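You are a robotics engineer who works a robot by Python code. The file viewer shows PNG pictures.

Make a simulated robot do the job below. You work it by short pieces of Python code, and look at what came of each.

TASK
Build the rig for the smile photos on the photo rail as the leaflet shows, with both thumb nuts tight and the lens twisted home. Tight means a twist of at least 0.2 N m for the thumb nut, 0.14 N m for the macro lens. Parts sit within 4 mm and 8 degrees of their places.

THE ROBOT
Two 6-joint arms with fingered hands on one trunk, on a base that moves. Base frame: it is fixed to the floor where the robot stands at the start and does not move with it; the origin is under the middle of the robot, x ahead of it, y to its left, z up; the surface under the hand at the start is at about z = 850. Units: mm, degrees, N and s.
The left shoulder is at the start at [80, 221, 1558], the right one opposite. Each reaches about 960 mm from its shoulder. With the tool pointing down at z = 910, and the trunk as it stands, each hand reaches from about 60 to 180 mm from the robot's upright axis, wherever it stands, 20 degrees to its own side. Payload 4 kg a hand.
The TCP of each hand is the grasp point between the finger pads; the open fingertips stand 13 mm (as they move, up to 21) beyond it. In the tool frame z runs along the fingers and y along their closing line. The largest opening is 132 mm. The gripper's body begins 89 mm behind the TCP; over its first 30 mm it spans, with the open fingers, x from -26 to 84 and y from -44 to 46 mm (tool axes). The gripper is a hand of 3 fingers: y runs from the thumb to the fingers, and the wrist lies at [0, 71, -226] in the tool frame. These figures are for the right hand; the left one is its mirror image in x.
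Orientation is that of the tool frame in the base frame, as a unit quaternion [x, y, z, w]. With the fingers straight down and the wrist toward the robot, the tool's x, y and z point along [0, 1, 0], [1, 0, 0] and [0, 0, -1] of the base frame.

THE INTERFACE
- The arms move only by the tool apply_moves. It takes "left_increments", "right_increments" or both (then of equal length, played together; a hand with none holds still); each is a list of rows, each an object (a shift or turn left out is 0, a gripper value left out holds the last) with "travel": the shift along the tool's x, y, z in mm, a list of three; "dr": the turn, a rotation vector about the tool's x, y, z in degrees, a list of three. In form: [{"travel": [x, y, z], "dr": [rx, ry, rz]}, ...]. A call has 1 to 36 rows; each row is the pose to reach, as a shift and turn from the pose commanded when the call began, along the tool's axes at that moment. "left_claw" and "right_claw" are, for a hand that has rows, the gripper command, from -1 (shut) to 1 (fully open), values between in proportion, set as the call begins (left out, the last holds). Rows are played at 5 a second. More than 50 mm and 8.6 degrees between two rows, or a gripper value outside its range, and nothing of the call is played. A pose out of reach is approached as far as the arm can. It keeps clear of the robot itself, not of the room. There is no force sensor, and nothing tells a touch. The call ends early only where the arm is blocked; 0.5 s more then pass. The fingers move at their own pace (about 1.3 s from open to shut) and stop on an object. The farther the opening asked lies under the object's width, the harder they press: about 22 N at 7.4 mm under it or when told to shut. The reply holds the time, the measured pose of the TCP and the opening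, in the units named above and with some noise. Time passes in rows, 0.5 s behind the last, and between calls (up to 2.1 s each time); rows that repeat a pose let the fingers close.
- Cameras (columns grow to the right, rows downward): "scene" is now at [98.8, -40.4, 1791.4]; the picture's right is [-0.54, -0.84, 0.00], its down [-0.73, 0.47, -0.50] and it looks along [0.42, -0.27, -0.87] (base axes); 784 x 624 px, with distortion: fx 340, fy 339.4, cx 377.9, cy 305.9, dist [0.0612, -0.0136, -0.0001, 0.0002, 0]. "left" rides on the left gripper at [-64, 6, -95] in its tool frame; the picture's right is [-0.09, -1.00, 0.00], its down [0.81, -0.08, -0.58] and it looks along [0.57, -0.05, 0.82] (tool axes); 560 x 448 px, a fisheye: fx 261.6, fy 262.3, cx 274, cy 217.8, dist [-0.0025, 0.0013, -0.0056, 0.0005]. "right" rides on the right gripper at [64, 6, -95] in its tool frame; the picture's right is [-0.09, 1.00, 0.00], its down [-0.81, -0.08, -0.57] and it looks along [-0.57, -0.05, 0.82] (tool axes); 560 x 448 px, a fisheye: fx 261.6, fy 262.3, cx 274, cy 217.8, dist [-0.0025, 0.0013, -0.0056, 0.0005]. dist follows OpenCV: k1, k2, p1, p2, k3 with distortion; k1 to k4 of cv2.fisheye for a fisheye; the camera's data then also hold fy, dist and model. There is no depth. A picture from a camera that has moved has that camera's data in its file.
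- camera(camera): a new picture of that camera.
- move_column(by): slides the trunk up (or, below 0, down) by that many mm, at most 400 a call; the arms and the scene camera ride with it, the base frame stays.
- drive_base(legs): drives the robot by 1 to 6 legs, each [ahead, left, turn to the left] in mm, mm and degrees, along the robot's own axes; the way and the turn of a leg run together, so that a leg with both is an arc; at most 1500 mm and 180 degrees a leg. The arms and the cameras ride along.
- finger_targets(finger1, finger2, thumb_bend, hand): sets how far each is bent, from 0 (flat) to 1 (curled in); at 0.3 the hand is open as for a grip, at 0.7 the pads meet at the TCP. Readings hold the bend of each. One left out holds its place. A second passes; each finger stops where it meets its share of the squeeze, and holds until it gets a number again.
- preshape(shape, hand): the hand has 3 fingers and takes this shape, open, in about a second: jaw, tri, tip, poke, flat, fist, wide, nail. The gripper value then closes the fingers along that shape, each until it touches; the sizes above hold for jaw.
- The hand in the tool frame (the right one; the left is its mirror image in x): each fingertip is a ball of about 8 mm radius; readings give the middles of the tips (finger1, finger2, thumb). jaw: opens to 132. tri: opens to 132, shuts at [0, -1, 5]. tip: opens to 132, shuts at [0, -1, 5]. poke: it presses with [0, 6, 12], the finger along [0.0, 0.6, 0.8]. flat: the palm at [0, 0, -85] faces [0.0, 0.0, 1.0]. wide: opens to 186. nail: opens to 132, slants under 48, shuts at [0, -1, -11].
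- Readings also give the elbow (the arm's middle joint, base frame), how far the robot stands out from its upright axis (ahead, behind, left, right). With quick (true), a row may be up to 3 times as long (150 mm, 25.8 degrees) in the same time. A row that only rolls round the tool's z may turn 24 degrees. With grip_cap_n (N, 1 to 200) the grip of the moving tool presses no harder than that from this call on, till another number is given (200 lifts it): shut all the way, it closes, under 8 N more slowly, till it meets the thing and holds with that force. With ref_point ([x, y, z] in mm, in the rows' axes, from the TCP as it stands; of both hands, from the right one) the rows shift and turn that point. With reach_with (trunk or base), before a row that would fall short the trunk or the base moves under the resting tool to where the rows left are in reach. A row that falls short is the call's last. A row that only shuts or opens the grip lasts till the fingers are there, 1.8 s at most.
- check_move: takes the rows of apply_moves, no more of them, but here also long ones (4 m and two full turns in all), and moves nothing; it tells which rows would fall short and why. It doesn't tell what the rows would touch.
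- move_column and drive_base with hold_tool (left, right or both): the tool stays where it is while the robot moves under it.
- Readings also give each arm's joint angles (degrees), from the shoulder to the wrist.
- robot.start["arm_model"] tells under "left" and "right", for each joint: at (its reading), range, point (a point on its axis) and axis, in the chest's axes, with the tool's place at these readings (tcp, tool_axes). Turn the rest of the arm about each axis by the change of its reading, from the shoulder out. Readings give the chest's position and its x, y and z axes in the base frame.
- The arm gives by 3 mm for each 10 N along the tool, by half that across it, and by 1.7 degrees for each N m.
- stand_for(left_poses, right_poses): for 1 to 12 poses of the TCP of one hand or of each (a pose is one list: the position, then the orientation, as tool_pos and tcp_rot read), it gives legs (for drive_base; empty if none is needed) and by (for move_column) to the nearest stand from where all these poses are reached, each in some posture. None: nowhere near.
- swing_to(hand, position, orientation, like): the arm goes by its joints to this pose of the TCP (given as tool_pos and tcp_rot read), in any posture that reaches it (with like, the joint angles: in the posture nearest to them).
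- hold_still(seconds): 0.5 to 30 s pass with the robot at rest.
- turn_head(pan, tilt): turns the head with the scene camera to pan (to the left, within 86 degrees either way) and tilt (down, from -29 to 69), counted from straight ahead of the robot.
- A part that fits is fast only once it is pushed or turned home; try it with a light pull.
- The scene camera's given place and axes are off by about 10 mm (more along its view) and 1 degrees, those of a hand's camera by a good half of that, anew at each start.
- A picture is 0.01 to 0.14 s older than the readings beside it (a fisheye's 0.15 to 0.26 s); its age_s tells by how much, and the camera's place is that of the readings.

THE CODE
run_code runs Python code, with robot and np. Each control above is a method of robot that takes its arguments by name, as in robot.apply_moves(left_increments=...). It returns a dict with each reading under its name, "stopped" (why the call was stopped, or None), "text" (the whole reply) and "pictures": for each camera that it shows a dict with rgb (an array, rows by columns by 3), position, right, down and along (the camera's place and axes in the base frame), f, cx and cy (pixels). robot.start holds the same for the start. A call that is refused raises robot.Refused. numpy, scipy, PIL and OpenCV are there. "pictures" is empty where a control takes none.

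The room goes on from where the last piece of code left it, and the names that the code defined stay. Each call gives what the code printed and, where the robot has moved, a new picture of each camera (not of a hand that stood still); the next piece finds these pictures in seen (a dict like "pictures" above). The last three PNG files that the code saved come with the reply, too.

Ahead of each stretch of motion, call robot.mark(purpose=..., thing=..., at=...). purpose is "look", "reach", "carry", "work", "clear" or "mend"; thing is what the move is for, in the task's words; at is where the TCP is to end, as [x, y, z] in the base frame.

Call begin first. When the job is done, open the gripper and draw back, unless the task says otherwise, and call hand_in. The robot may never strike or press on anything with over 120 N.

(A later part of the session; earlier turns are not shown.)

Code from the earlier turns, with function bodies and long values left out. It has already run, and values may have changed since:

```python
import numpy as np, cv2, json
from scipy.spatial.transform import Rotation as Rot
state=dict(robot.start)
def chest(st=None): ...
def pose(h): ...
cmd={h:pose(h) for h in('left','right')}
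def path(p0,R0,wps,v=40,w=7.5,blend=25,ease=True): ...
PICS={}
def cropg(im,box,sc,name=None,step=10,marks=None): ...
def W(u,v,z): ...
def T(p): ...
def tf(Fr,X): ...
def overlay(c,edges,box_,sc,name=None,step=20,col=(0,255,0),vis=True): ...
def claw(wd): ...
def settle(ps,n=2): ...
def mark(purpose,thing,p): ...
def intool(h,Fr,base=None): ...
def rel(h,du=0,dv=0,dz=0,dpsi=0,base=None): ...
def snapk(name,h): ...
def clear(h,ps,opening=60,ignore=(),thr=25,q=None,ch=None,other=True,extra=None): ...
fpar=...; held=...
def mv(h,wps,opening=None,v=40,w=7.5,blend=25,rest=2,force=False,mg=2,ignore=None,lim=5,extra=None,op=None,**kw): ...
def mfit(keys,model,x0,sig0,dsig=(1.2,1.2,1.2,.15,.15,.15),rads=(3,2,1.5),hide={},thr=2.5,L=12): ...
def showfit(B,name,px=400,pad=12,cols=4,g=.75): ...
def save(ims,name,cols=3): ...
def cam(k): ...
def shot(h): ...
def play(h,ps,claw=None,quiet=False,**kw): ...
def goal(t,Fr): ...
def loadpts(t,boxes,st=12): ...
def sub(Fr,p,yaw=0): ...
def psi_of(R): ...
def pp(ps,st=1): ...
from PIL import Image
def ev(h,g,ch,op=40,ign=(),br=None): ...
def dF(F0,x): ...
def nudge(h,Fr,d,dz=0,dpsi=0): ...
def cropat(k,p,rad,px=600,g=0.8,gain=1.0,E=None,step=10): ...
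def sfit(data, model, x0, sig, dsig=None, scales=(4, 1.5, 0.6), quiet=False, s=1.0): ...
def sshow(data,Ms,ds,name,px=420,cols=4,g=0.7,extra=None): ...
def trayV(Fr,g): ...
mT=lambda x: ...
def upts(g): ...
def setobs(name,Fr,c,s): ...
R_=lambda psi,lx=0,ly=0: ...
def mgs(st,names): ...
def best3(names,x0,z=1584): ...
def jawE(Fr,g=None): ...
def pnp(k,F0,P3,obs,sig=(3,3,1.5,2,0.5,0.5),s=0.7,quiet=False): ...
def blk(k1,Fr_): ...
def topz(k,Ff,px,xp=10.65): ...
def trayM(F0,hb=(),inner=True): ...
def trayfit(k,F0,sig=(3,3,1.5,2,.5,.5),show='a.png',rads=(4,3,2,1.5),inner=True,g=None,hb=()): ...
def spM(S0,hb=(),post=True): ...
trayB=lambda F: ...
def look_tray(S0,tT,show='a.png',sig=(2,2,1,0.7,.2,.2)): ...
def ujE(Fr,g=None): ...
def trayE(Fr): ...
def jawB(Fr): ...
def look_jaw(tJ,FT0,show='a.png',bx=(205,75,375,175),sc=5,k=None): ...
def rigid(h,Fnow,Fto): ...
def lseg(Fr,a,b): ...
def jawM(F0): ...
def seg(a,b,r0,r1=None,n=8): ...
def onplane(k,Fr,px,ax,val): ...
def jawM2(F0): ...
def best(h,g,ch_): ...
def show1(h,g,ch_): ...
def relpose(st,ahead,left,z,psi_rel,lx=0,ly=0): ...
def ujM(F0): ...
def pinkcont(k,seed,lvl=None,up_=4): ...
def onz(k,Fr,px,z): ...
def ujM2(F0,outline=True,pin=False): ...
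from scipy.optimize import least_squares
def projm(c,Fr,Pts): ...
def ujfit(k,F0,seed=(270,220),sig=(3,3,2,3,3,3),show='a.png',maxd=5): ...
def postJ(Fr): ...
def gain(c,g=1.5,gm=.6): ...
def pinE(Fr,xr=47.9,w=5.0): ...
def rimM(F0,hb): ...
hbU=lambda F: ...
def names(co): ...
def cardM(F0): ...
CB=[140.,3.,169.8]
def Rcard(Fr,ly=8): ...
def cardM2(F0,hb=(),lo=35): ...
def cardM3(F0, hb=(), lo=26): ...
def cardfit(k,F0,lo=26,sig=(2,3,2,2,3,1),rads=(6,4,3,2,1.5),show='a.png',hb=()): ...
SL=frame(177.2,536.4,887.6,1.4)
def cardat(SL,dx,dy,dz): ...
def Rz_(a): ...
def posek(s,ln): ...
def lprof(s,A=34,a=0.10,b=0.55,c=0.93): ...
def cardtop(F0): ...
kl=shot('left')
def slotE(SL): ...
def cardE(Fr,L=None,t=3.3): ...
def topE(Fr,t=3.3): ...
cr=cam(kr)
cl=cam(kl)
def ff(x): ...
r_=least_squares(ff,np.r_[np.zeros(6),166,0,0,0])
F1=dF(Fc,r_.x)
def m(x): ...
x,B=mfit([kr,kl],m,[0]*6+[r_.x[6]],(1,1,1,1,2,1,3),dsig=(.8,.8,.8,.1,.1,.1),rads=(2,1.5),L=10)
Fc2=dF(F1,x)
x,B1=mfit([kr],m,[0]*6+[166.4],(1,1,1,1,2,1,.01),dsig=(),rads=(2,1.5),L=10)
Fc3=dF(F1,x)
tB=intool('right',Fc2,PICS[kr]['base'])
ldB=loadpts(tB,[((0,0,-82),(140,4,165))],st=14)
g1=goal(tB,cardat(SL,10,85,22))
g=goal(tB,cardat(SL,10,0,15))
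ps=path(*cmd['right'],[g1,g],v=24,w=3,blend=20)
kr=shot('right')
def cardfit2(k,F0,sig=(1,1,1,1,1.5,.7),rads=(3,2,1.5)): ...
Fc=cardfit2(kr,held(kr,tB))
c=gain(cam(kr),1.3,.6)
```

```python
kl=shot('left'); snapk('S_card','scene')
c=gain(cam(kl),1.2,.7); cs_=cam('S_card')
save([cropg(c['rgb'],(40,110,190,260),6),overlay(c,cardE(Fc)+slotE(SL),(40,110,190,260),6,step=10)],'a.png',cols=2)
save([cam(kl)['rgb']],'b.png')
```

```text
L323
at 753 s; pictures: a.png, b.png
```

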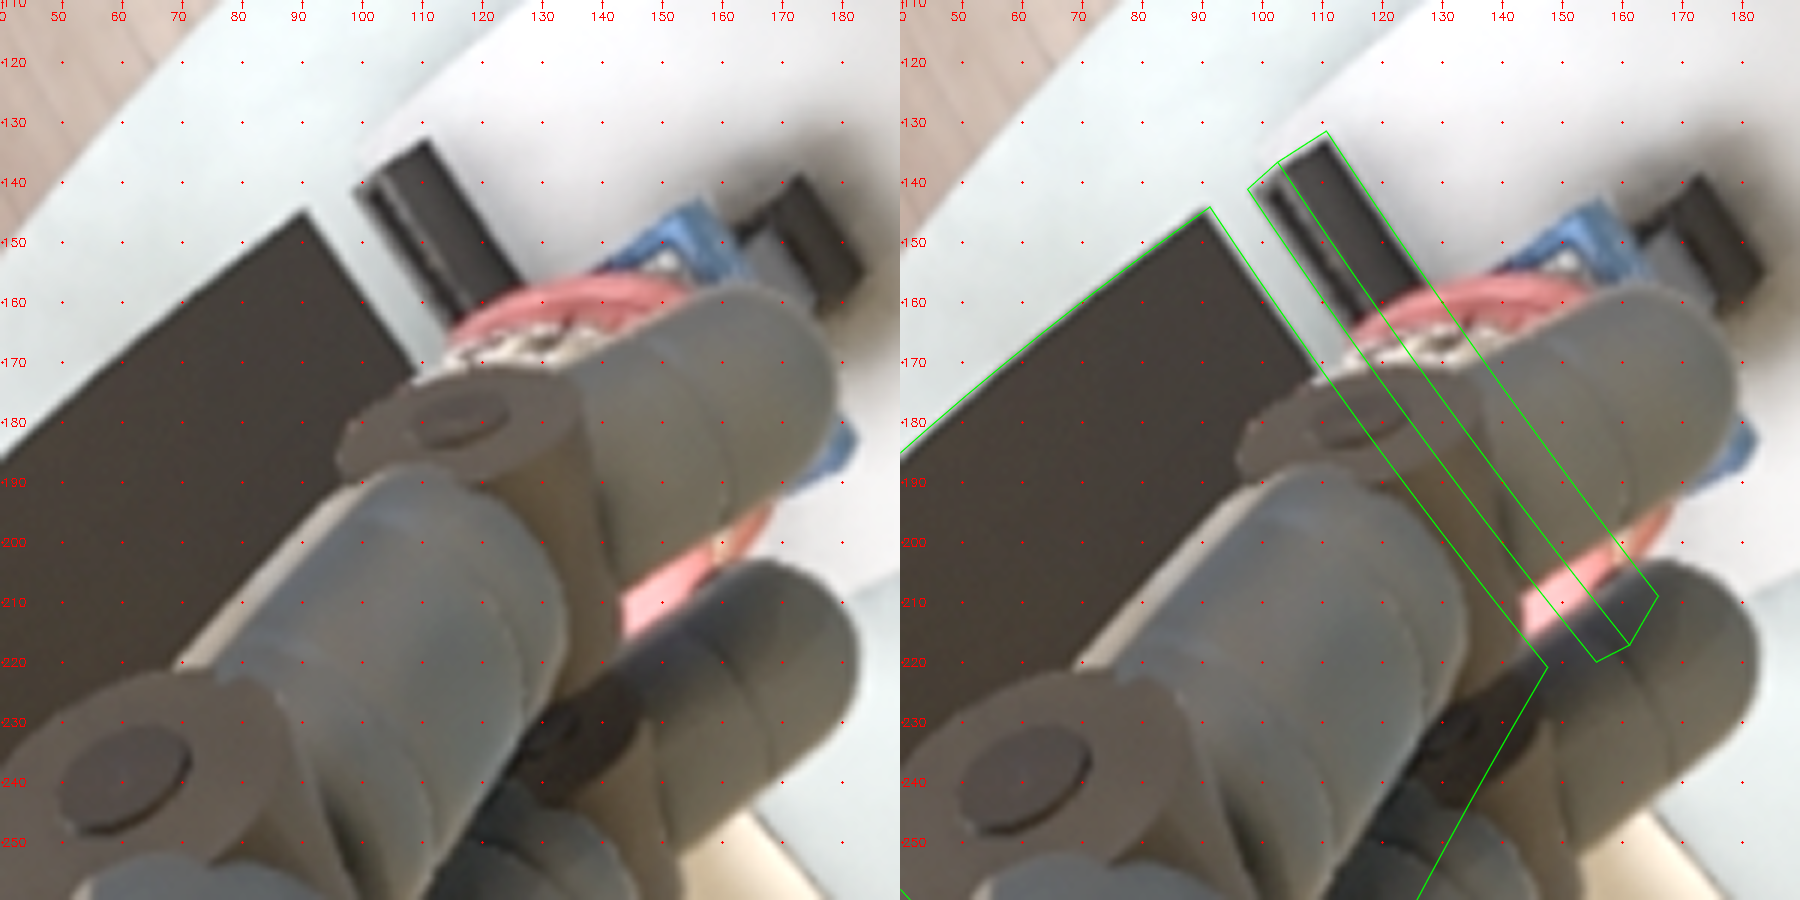

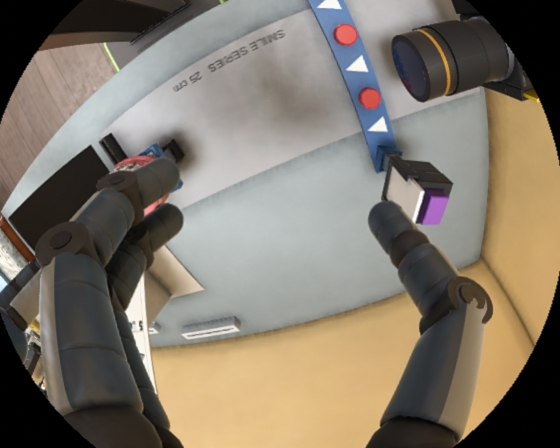

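```python
def segs_card(Fr,L,view,lo=0):
    t=1.65
    if view=='R':
        E=lseg(Fr,(70,-t,0),(70,t,0))+lseg(Fr,(70,-t,0),(22,-t,0))+lseg(Fr,(70,t,0),(70,t,-L+lo))+lseg(Fr,(-25,-t,0),(-70,-t,0))+lseg(Fr,(-70,-t,0),(-70,t,0))+lseg(Fr,(-45,t,0),(-70,t,0))
        if lo==0: E+=lseg(Fr,(70,t,-L),(-25,t,-L))
        return E
    E=lseg(Fr,(-70,t,-L+lo+1),(-70,t,-40))
    if lo==0: E+=lseg(Fr,(-70,t,-L),(-28,t,-L))
    return E
def segs_slot(S,view,full=True):
    a,b=6.1,73.75
    if view=='R':
        E=lseg(S,(-a,b,0),(-a,-35,0))+lseg(S,(-a,b,0),(a if full else -2.5,b,0))
        if full: E+=lseg(S,(a,b,0),(a,20,0))
        return E
    E=lseg(S,(-a,-b,-22),(-a,-b+38,-22))+lseg(S,(-a,-b,-22),(-a,-b,0))+lseg(S,(-a,-b,0),(a,-b,0))
    if full: E+=lseg(S,(a,-b,0),(a,-b+35,0))
    return E
def look_card(tB,full=True,lo=0,kr=None,kl=None,SR_=None,SL_=None):
    kr=kr or shot('right'); kl=kl or shot('left')
    F0=held(kr,tB)
    x,B=mfit([kr],lambda x:(segs_card(dF(F0,x),CB[2],'R',lo),[]),[0]*6,(.7,1,.7,1.5,1.5,.7),dsig=(),rads=(3,2,1.5),L=10); Fr=dF(F0,x)
    S0=SR_ or SL
    x,B=mfit([kr],lambda x:(segs_slot(dF(S0,x),'R',full),[]),[0]*6,(2,2,.7,.7,.05,.05),dsig=(),rads=(3,2,1.5),L=10); Sr=dF(S0,x)
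    S0=SL_ or SL
    x,B=mfit([kl],lambda x:(segs_slot(dF(S0,x),'L',full),[]),[0]*6,(1.5,2,1.,.3,.05,.05),dsig=(),rads=(2,1.5),L=8); Sl=dF(S0,x)
    # card as the right view has it, expressed at the slot as the left view has it
    Rr=Sl[1]@Sr[1].T; Fl0=(Sl[0]+Rr@(Fr[0]-Sr[0]),Rr@Fr[1])
    x,B=mfit([kl],lambda x:(segs_card(dF(Fl0,x),CB[2],'L',lo),[]),[0]*6,(.7,.3,1.5,.1,.1,1.),dsig=(),rads=(3,2,1.5),L=8); Fl=dF(Fl0,x)
    for nm,F,S in (('right',Fr,Sr),('left',Fl,Sl)):
        f=lambda p:(S[1].T@(tf(F,np.array(p,float))-S[0])).round(1)
        print(nm,'bottom far',f((70,0,-CB[2])),'near',f((-70,0,-CB[2])),'top',f((0,0,0)))
    c=gain(cam(kr),1.3,.6); c2=gain(cam(kl),1.2,.7)
    save([cropg(c['rgb'],(228,40,288,180),6),overlay(c,segs_card(Fr,CB[2],'R',lo)+segs_slot(Sr,'R',full),(228,40,288,180),6,step=10),overlay(c2,segs_card(Fl,CB[2],'L',lo)+segs_slot(Sl,'L',full),(55,115,140,185),10,step=10)],'a.png',cols=3)
    return kr,Fr,Sr,Fl,Sl
kr,Fr,Sr,Fl,Sl=look_card(intool('right',Fc,PICS[kr]['base']),kr=kr,kl=kl)
```

```text
n,med px [(110, 0.13)]
x [ 0.  -0.2 -0.1  0.2 -0.   0.1]
sd [0.2 0.1 0.3 0.1 0.  0.3]
n,med px [(36, 0.16)]
x [ 0.9  0.7 -0.  -0.4 -0.  -0. ]
sd [0.1 0.3 0.7 0.2 0.1 0.1]
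n,med px [(23, 0.23)]
x [ 0.4  1.1 -0.3 -0.   0.  -0. ]
sd [0.8 0.3 0.9 0.3 0.1 0.1]
n,med px [(37, 0.05)]
x [ 0.6 -0.   0.8  0.  -0.   0.5]
sd [0.3 0.3 0.6 0.1 0.1 0.2]
right bottom far [10.2 63.7 11.3] near [  8.5 -76.3  13.6] top [  9.1  -3.5 176.9]
left bottom far [10.3 62.9 11.5] near [  8.6 -77.1  15. ] top [  9.2  -2.9 177.7]
at 753 s; pictures: none, as the robot has not moved
```

```python
def card_now(Fr,Sr,Fl,Sl):
    Rr=Sr[1]@Sl[1].T; F2=(Sr[0]+Rr@(Fl[0]-Sl[0]),Rr@Fl[1])
    dR=Rot.from_matrix(Fr[1].T@F2[1]).as_rotvec()*0.6
    return (Fr[0]*0.4+F2[0]*0.6,Fr[1]@Rot.from_rotvec(dR).as_matrix())
Fn=card_now(Fr,Sr,Fl,Sl)
tB=intool('right',Fn,PICS[kr]['base'])
g=rigid('right',Fn,cardat(Sr,0.6,-0.6,5.5)); print(T(g[0])-T(cmd['right'][0]),psi_of(g[1]))
mv('right',[g],v=7,w=1,rest=3,ignore=('slot',))
kr=shot('right'); kl=shot('left')
c=gain(cam(kr),1.3,.6); c2=gain(cam(kl),1.2,.7); Fr=held(kr,tB)
save([cropg(c['rgb'],(228,40,288,180),7),overlay(c,segs_card(Fr,CB[2],'R')+segs_slot(Sr,'R'),(228,40,288,180),7,step=10),cropg(c2['rgb'],(70,115,140,185),12)],'a.png',cols=3)
```

```text
[-8.6  2.6 -7.4] -89.4
right rows 4 margin 26.4 err 0.0 near {} qend [-49. -11.   0. 119.  18. -78. 136.]
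right t 754.5 T [ 178.7  536.4 1048.1] d [ 0.8 -1.8 -3.2] w 1.0 mg 26.4
R324
L325
at 755 s; pictures: scene, right
```

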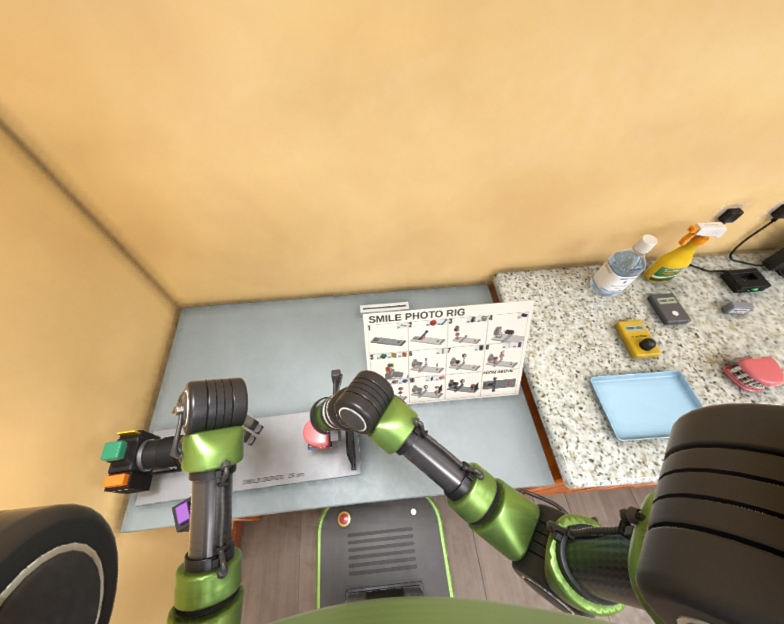

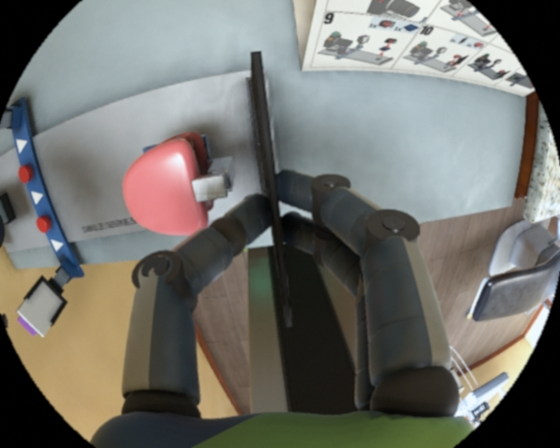

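```python
save([cropg(c['rgb'],(235,45,285,165),8),overlay(c,segs_card(Fr,CB[2],'R')+segs_slot(Sr,'R'),(235,45,285,165),8,step=10)],'a.png',cols=2)
save([cropg(c2['rgb'],(80,120,130,175),14)],'b.png')
```

```text
at 755 s; pictures: a.png, b.png
```

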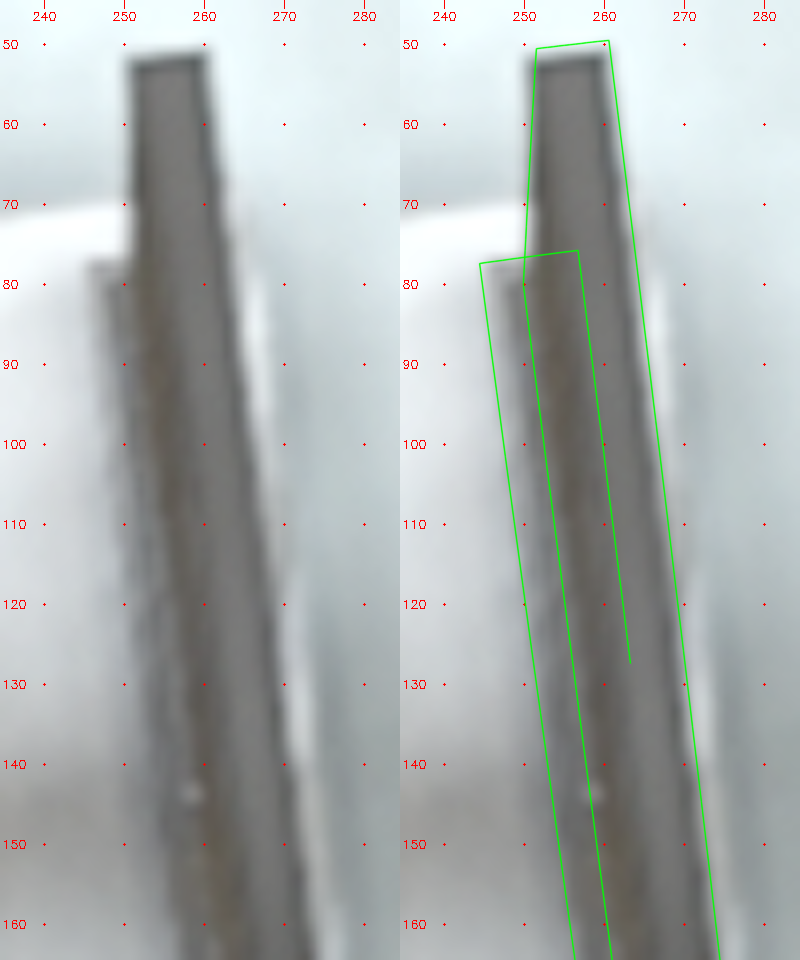

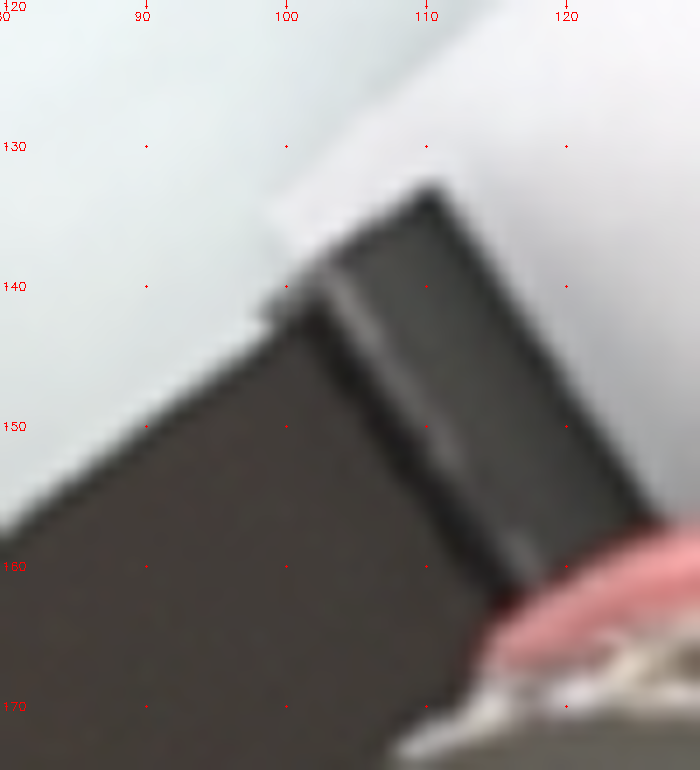

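```python
_save=save
def save(ims,name,cols=None,**k):
    r=_save(ims,name,cols=cols,**k) if cols else _save(ims,name,**k)
    im_=Image.open(name)
    if max(im_.size)>1900: im_.resize((int(im_.size[0]*1900/max(im_.size)),int(im_.size[1]*1900/max(im_.size))),Image.LANCZOS).save(name)
    return r
SR0,SL0=Sr,Sl
kr,Fr,Sr,Fl,Sl=look_card(tB,full=False,kr=kr,kl=kl,SR_=SR0,SL_=SL0)
```

```text
n,med px [(106, 0.14)]
x [-0.5  0.1  0.   0.1 -0.4 -0.8]
sd [0.2 0.1 0.4 0.1 0.1 0.4]
n,med px [(33, 0.18)]
x [ 0.3  0.3  0.  -0.1  0.   0. ]
sd [0.1 0.5 0.7 0.2 0.1 0.1]
n,med px [(15, 0.04)]
x [ 0.5 -0.   0.1  0.  -0.  -0. ]
sd [0.8 0.3 0.9 0.3 0.1 0.1]
n,med px [(32, 0.1)]
x [ 1.   0.1 -1.5 -0.   0.   1. ]
sd [0.3 0.3 0.7 0.1 0.1 0.2]
right bottom far [ 0.9 71.4  6.2] near [  1.3 -68.6   4.5] top [  0.6  -0.6 169.9]
left bottom far [ 0.8 69.7  3.5] near [  1.1 -70.3   4.3] top [  0.6   0.5 168.4]
at 755 s; pictures: a.png
```

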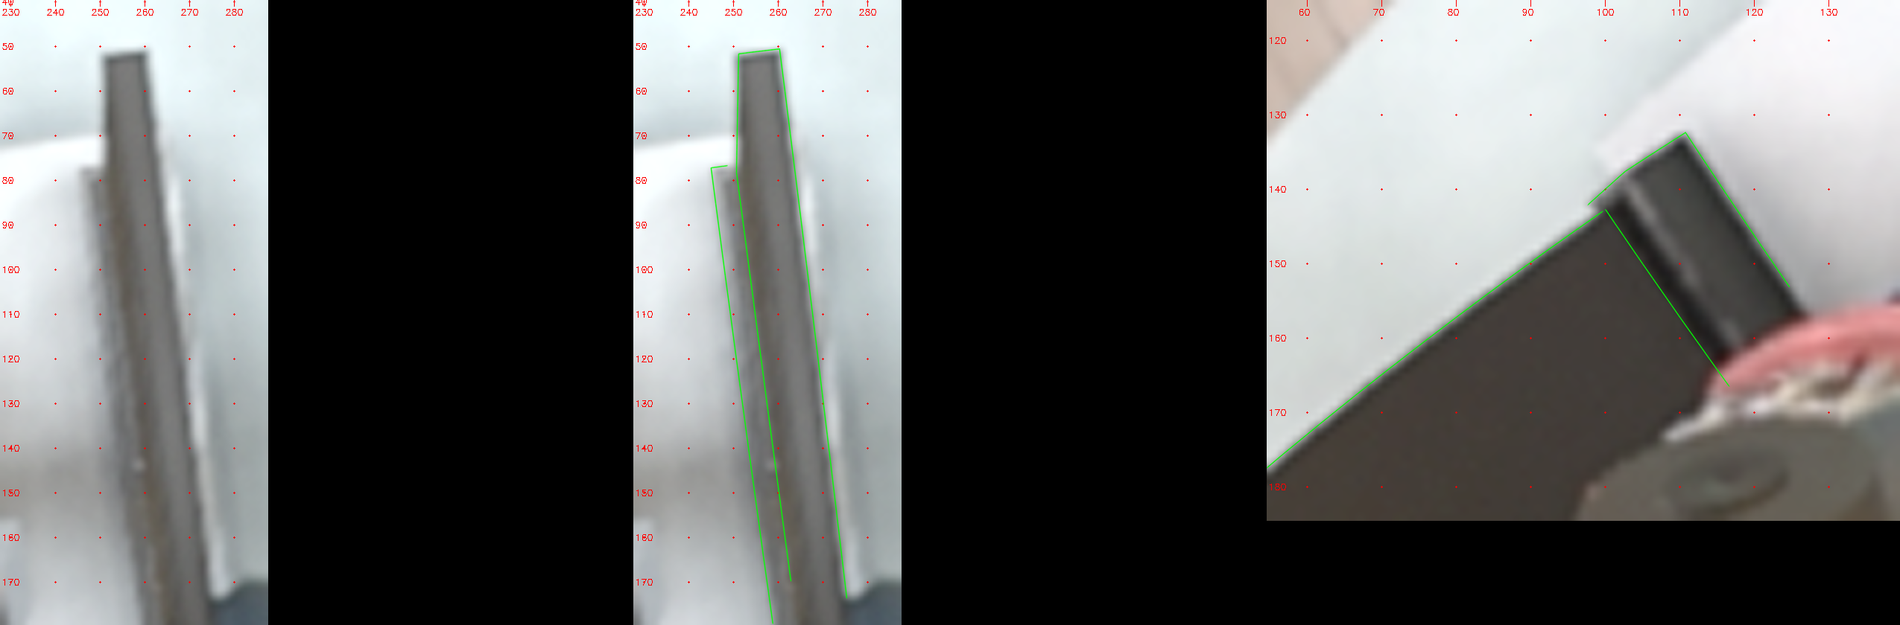

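```python
d0=pose('right')[0][2]-cmd['right'][0][2]
mv('right',[nudge('right',Sr,(-0.9,0.1),-1.5),nudge('right',Sr,(-0.9,0.1),-9)],v=3,rest=2,ignore=('slot',),blend=0.5)
print(d0)
kr,Fr,Sr,Fl,Sl=look_card(intool('right',Fr,PICS[kr]['base']),full=False,lo=0,SR_=Sr,SL_=SL0)
save([cropg(gain(cam(shot('left')),1.2,.7)['rgb'],(80,120,130,175),14)],'b.png')
```

```text
right rows 5 margin 28.0 err 0.0 near {} qend [-49. -11.   0. 118.  18. -76. 135.]
right t 756.1 T [ 178.9  537.  1039.7] d [ 1.9 -1.3 -2.6] w 1.0 mg 28.0
-3.1973244881201026
R326
L327
n,med px [(90, 0.12)]
x [-0.   0.  -0.1 -0.   0.2 -0.1]
sd [0.2 0.1 0.4 0.1 0.1 0.4]
n,med px [(34, 0.15)]
x [-0.1 -0.2 -0.   0.3  0.  -0. ]
sd [0.1 0.5 0.7 0.2 0.1 0.1]
n,med px [(15, 0.05)]
x [ 0.5 -0.1  0.2  0.  -0.  -0. ]
sd [0.8 0.3 0.9 0.3 0.1 0.1]
n,med px [(34, 0.1)]
x [ 1.  -0.   0.3  0.  -0.   0.8]
sd [0.3 0.3 0.7 0.1 0.1 0.2]
right bottom far [ 0.4 71.6 -1.5] near [  0.  -68.3  -3.3] top [  0.3  -0.4 162.1]
left bottom far [ 0.4 70.4 -2.2] near [  0.1 -69.6  -2.1] top [  0.3   0.6 162.4]
L328
at 756 s; pictures: scene, right, a.png, b.png
```

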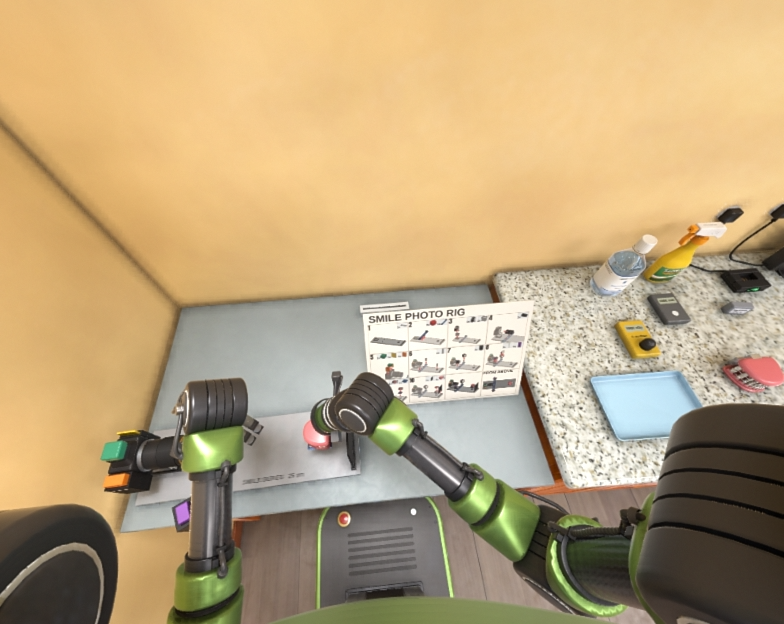

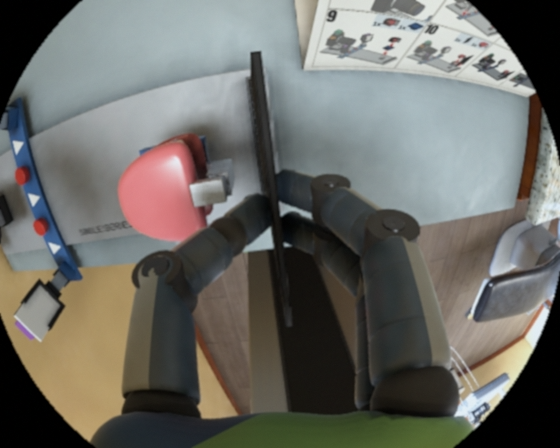

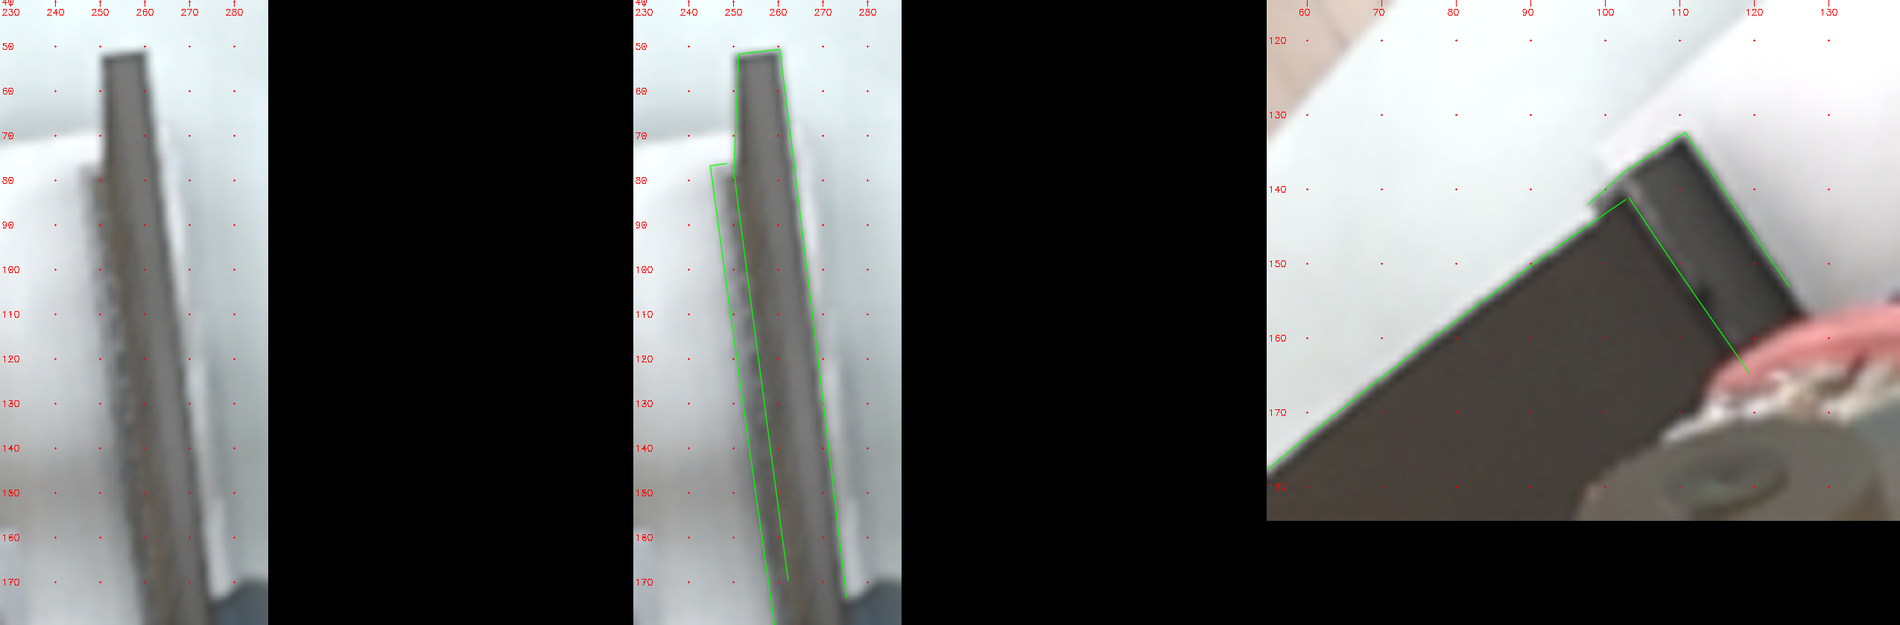

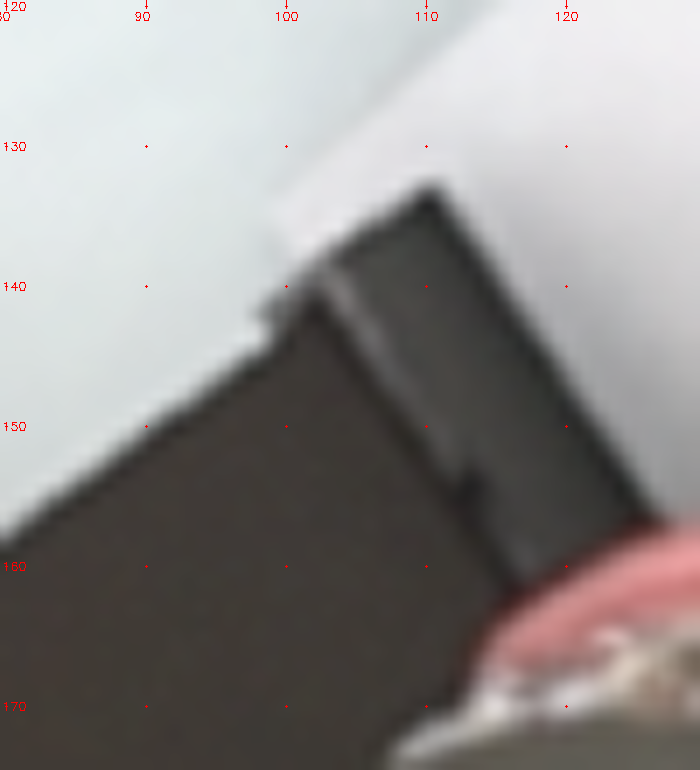

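```python
mv('right',[nudge('right',Sr,(-0.2,0.0),-19)],v=6,rest=2,ignore=('slot','ubrack','ujawS','ljpost'))
kr,Fr,Sr,Fl,Sl=look_card(intool('right',Fr,PICS[kr]['base']),full=False,lo=22,SR_=Sr,SL_=SL0)
print(intool('right',Fr,PICS[kr]['base'])[0], tB[0])
```

```text
right rows 5 margin 29.5 err 0.0 near {} qend [-49. -12.   0. 115.  18. -73. 134.]
right t 757.6 T [ 176.2  537.6 1023.7] d [-0.5 -0.7  0.4] w 0.1 mg 29.5
R329
L330
n,med px [(79, 0.13)]
x [-0.1  0.3  0.   0.5 -0.3 -0.2]
sd [0.2 0.1 0.5 0.1 0.1 0.5]
n,med px [(39, 0.12)]
x [-0.9  0.3  0.  -0.   0.   0. ]
sd [0.1 0.5 0.7 0.2 0.1 0.1]
n,med px [(15, 0.04)]
x [ 1.1  0.3  0.4  0.  -0.  -0. ]
sd [0.8 0.3 0.9 0.3 0.1 0.1]
n,med px [(19, 0.11)]
x [ 0.9 -0.  -0.1  0.   0.   0.8]
sd [0.4 0.3 1.5 0.1 0.1 0.3]
right bottom far [ -0.2  72.7 -18.9] near [  0.6 -67.3 -21.3] top [ -0.8  -0.1 144.4]
left bottom far [ -0.2  71.3 -20. ] near [  0.6 -68.7 -20.3] top [ -0.8   0.8 144.4]
[ 1.9  1.1 -9.4] [ 2.6  1.6 -9.4]
at 758 s; pictures: scene, right, a.png
```

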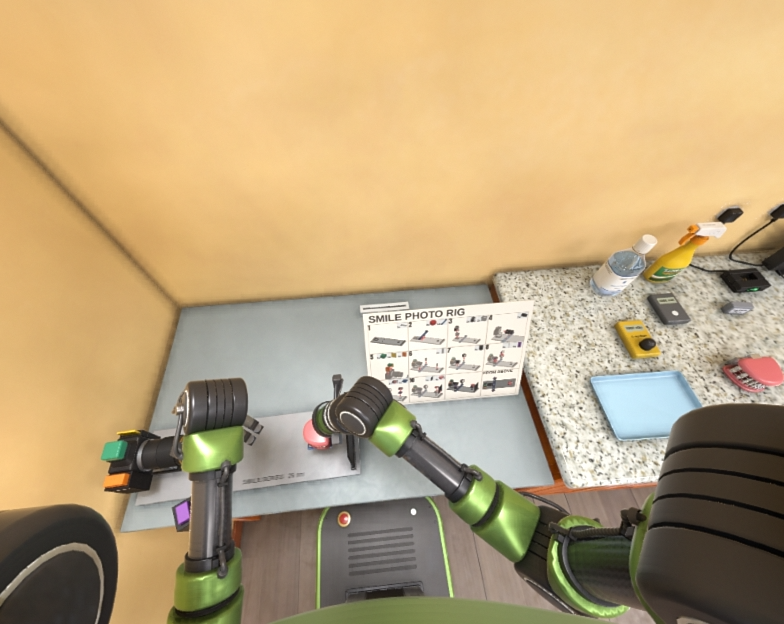

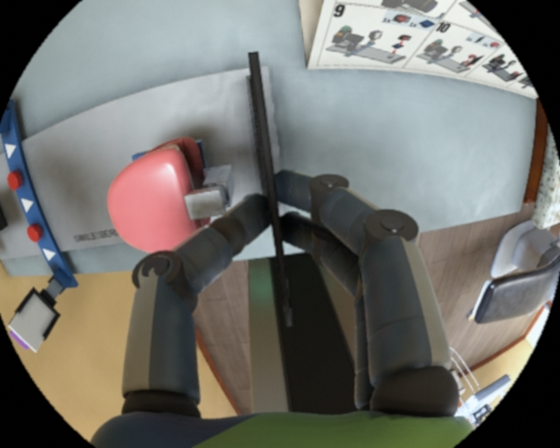

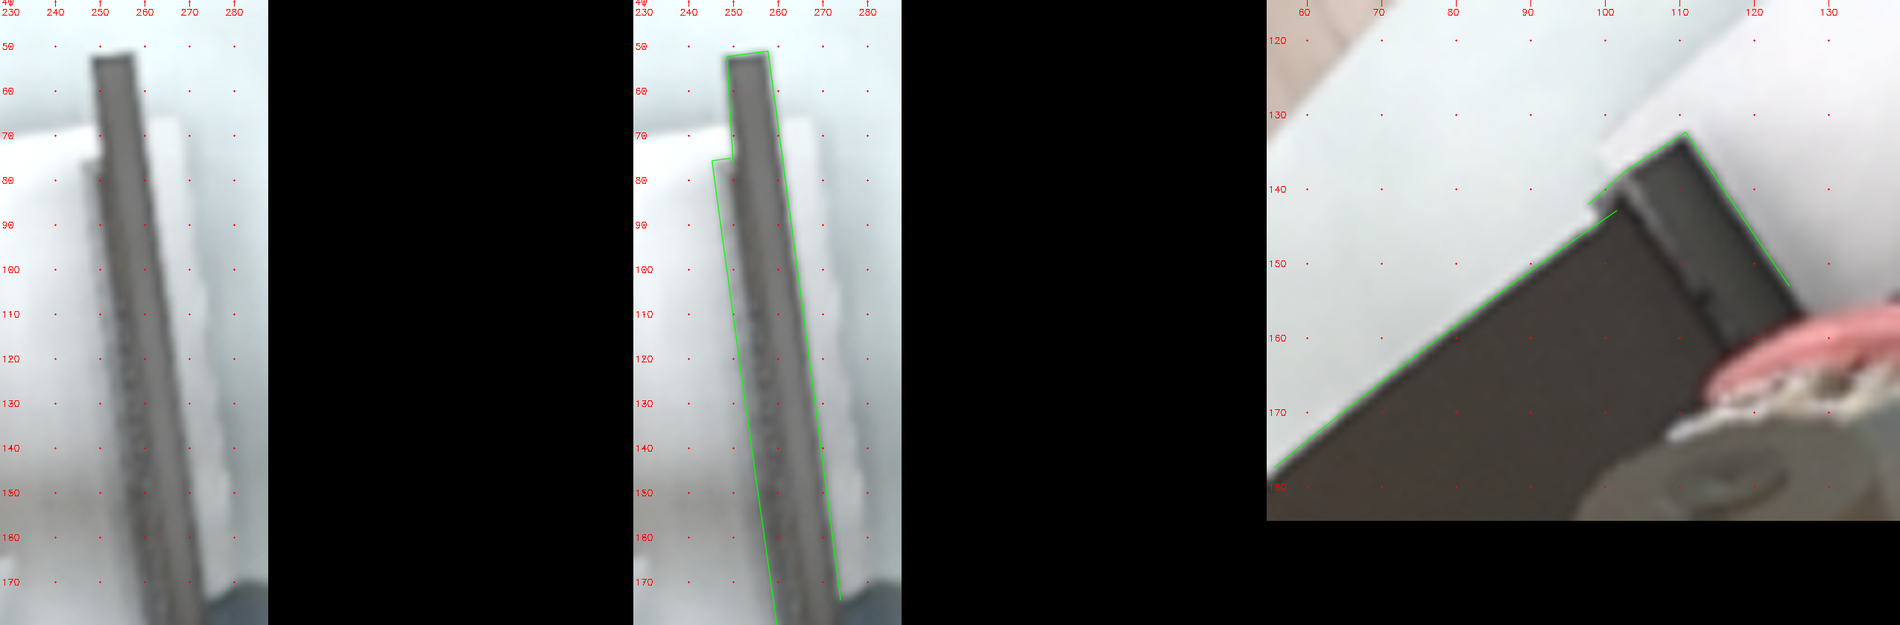

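```python
mv('right',[nudge('right',Sr,(0.3,0.0),-2.5)],v=2,rest=1,ignore=('slot','ubrack','ujawS','ljpost'))
kr,Fr,Sr,Fl,Sl=look_card(intool('right',Fr,PICS[kr]['base']),full=False,lo=22,SR_=Sr,SL_=SL0)
print(intool('right',Fr,PICS[kr]['base'])[0])
save([cropg(cam('L330')['rgb'],(0,190,60,250),10),cropg(cam(shot('left'))['rgb'],(0,190,60,250),10)],'b.png',cols=2)
```

```text
right rows 3 margin 32.3 err 0.0 near {} qend [-49. -12.   0. 114.  18. -73. 134.]
right t 758.5 T [ 176.7  537.2 1023.2] d [-0.3 -1.1  2.4] w 0.1 mg 32.3
R331
L332
n,med px [(78, 0.13)]
x [-0.  -0.   0.3 -0.   0.  -0.1]
sd [0.2 0.1 0.5 0.1 0.1 0.5]
n,med px [(39, 0.15)]
x [ 1.   0.5  0.  -0.   0.   0. ]
sd [0.1 0.5 0.7 0.2 0.1 0.1]
n,med px [(15, 0.03)]
x [ 1.   0.5  0.3  0.  -0.  -0. ]
sd [0.8 0.3 0.9 0.3 0.1 0.1]
n,med px [(19, 0.11)]
x [ 0.9 -0.  -0.1  0.   0.   0.7]
sd [0.4 0.3 1.5 0.1 0.1 0.3]
right bottom far [ -0.3  72.4 -18.4] near [  0.7 -67.5 -21.2] top [ -0.5  -0.8 144.7]
left bottom far [ -0.2  71.2 -19.4] near [  0.8 -68.8 -20.3] top [ -0.5   0.1 144.6]
[ 1.9  1.2 -9.7]
L333
at 759 s; pictures: scene, a.png, b.png
```

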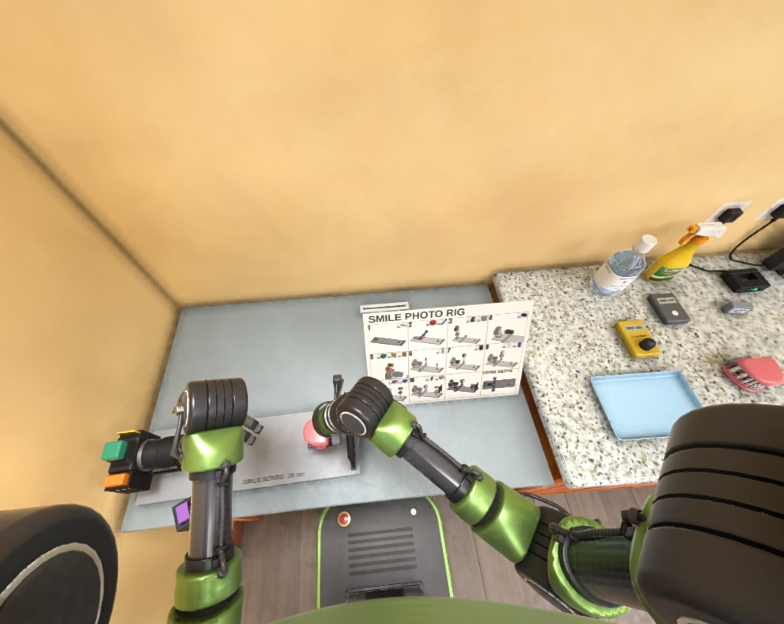

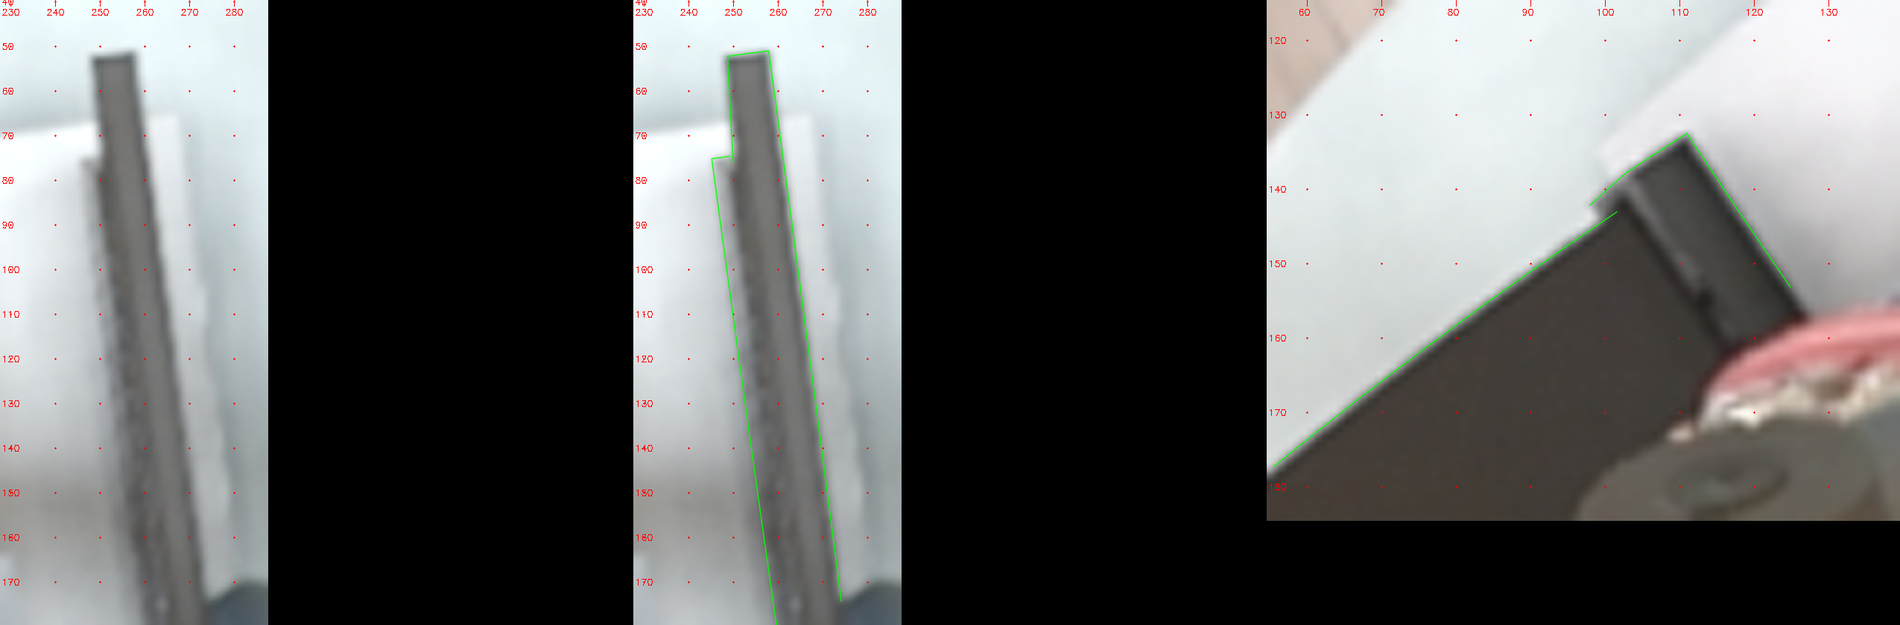

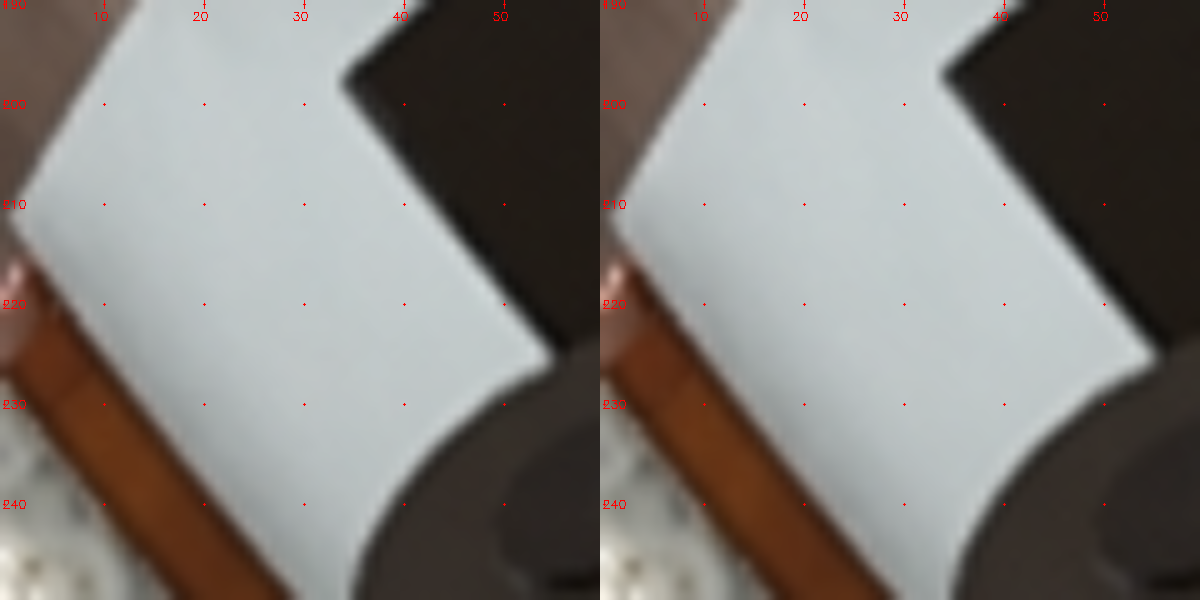

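```python
mark('clear','backdrop',W(290,500,1130))
g=rel('right',0,0,3.5)
r=play('right',[g,g,g],claw(40)); print(state['right_fingertips'])
kr=shot('right'); kl=shot('left')
setobs('cardS',sub(Sr,(0,0,-21),90),(0,0,83),(140,4,166))
save([cropg(gain(cam(kr),1.3,.7)['rgb'],(90,30,380,340),3,step=20)],'a.png')
```

```text
right t 760.1 pos [ 450.8 -340.1 1021.6] d_cmd [-2.4  0.2 -2.7] rot_err [ 0.2  0.3 -0.2] w 39.2 stopped None q [-49.5 -12.1   0.  115.2  17.6 -72.7 134.8]
[[12.0, 28.6, 5.3], [-12.5, 27.9, 5.7], [-1.0, -28.7, 3.6]]
R334
L335
at 760 s; pictures: scene, right, a.png
```

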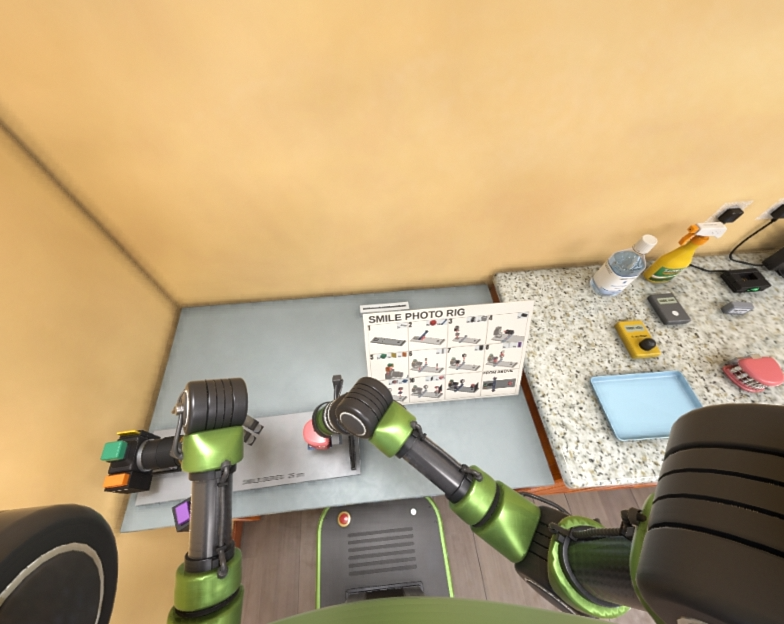

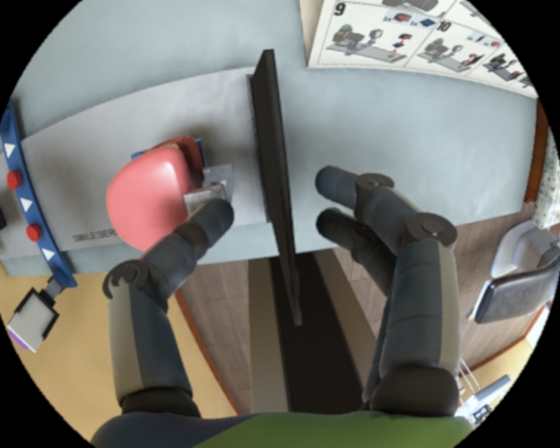

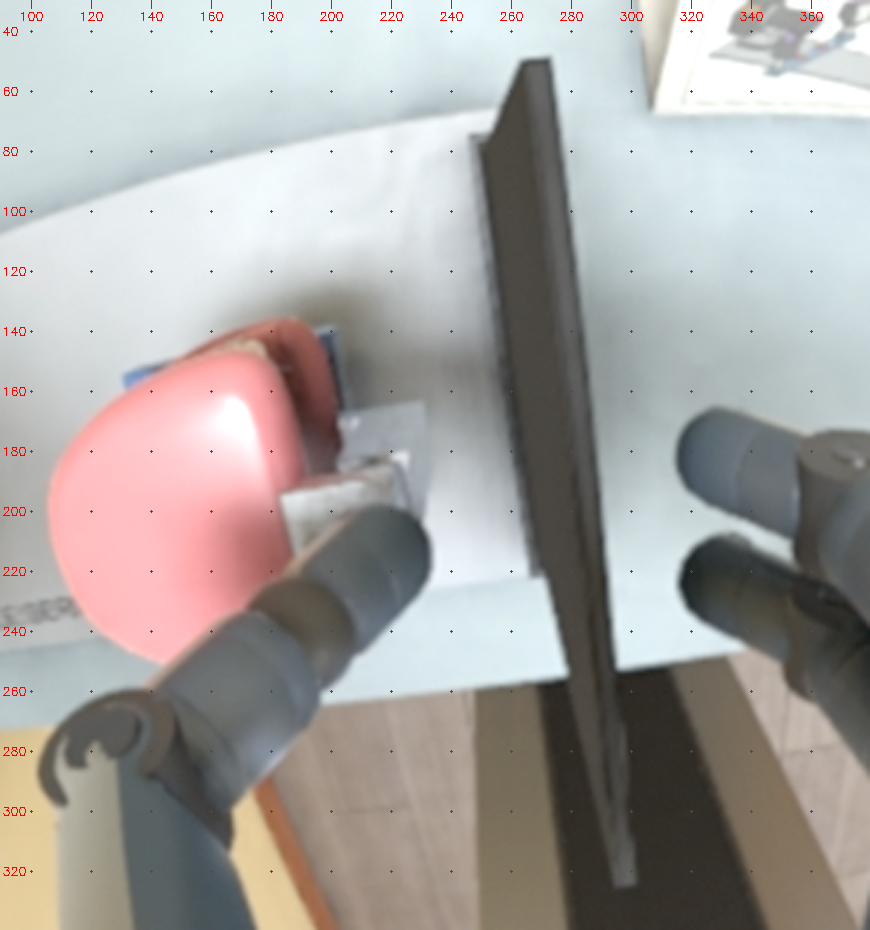

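```python
gend=(W(300,545,1125),R_(-75,0,8))
print(ev('right',gend,chest(),60,(),1))
ps=path(*cmd['right'],[rel('right',0,0,50),gend],v=30,blend=20)
pp(ps); clear('right',ps,40)
r=play('right',settle(ps,2))
kr=shot('right'); kl=shot('left'); snapk('S_end','scene')
save([cropat(kr,W(125,536,965),80),cropg(cam('S_end')['rgb'],(90,380,380,550),4,step=20)],'a.png',cols=2)
```

```text
m10 e57 j4=136 j6=-103 j7=106 {}
0 [ 177.  538. 1033.] [ 0.1  0.1 -1. ] -89.4
1 [ 177.  538. 1059.] [ 0.1  0.1 -1. ] -89.4
2 [ 190.  539. 1079.] [ 0.1  0.1 -1. ] -88.0
3 [ 215.  540. 1090.] [ 0.1  0.1 -1. ] -84.9
4 [ 242.  542. 1101.] [ 0.   0.1 -1. ] -81.8
5 [ 268.  543. 1112.] [-0.   0.1 -1. ] -78.7
6 [ 292.  545. 1122.] [-0.   0.1 -1. ] -76.0
7 [ 300.  545. 1125.] [-0.   0.1 -1. ] -75.0
right rows 8 margin 10.7 err 0.0 near {('ujawS', 'fin'): (24, 0), ('ubrack', 'fin'): (22, 0), ('cardS', 'fin'): (17, 0)} qend [ -19.  -18.    0.  136.   41. -104.  106.]
right t 762.2 pos [ 419.1 -458.5 1121. ] d_cmd [-0.9  0.4 -4. ] rot_err [ 0.1 -0.3  0. ] w 39.4 stopped None q [ -19.2  -18.6    0.   136.8   40.6 -103.   106. ]
R336
L337
at 762 s; pictures: scene, right, a.png
```

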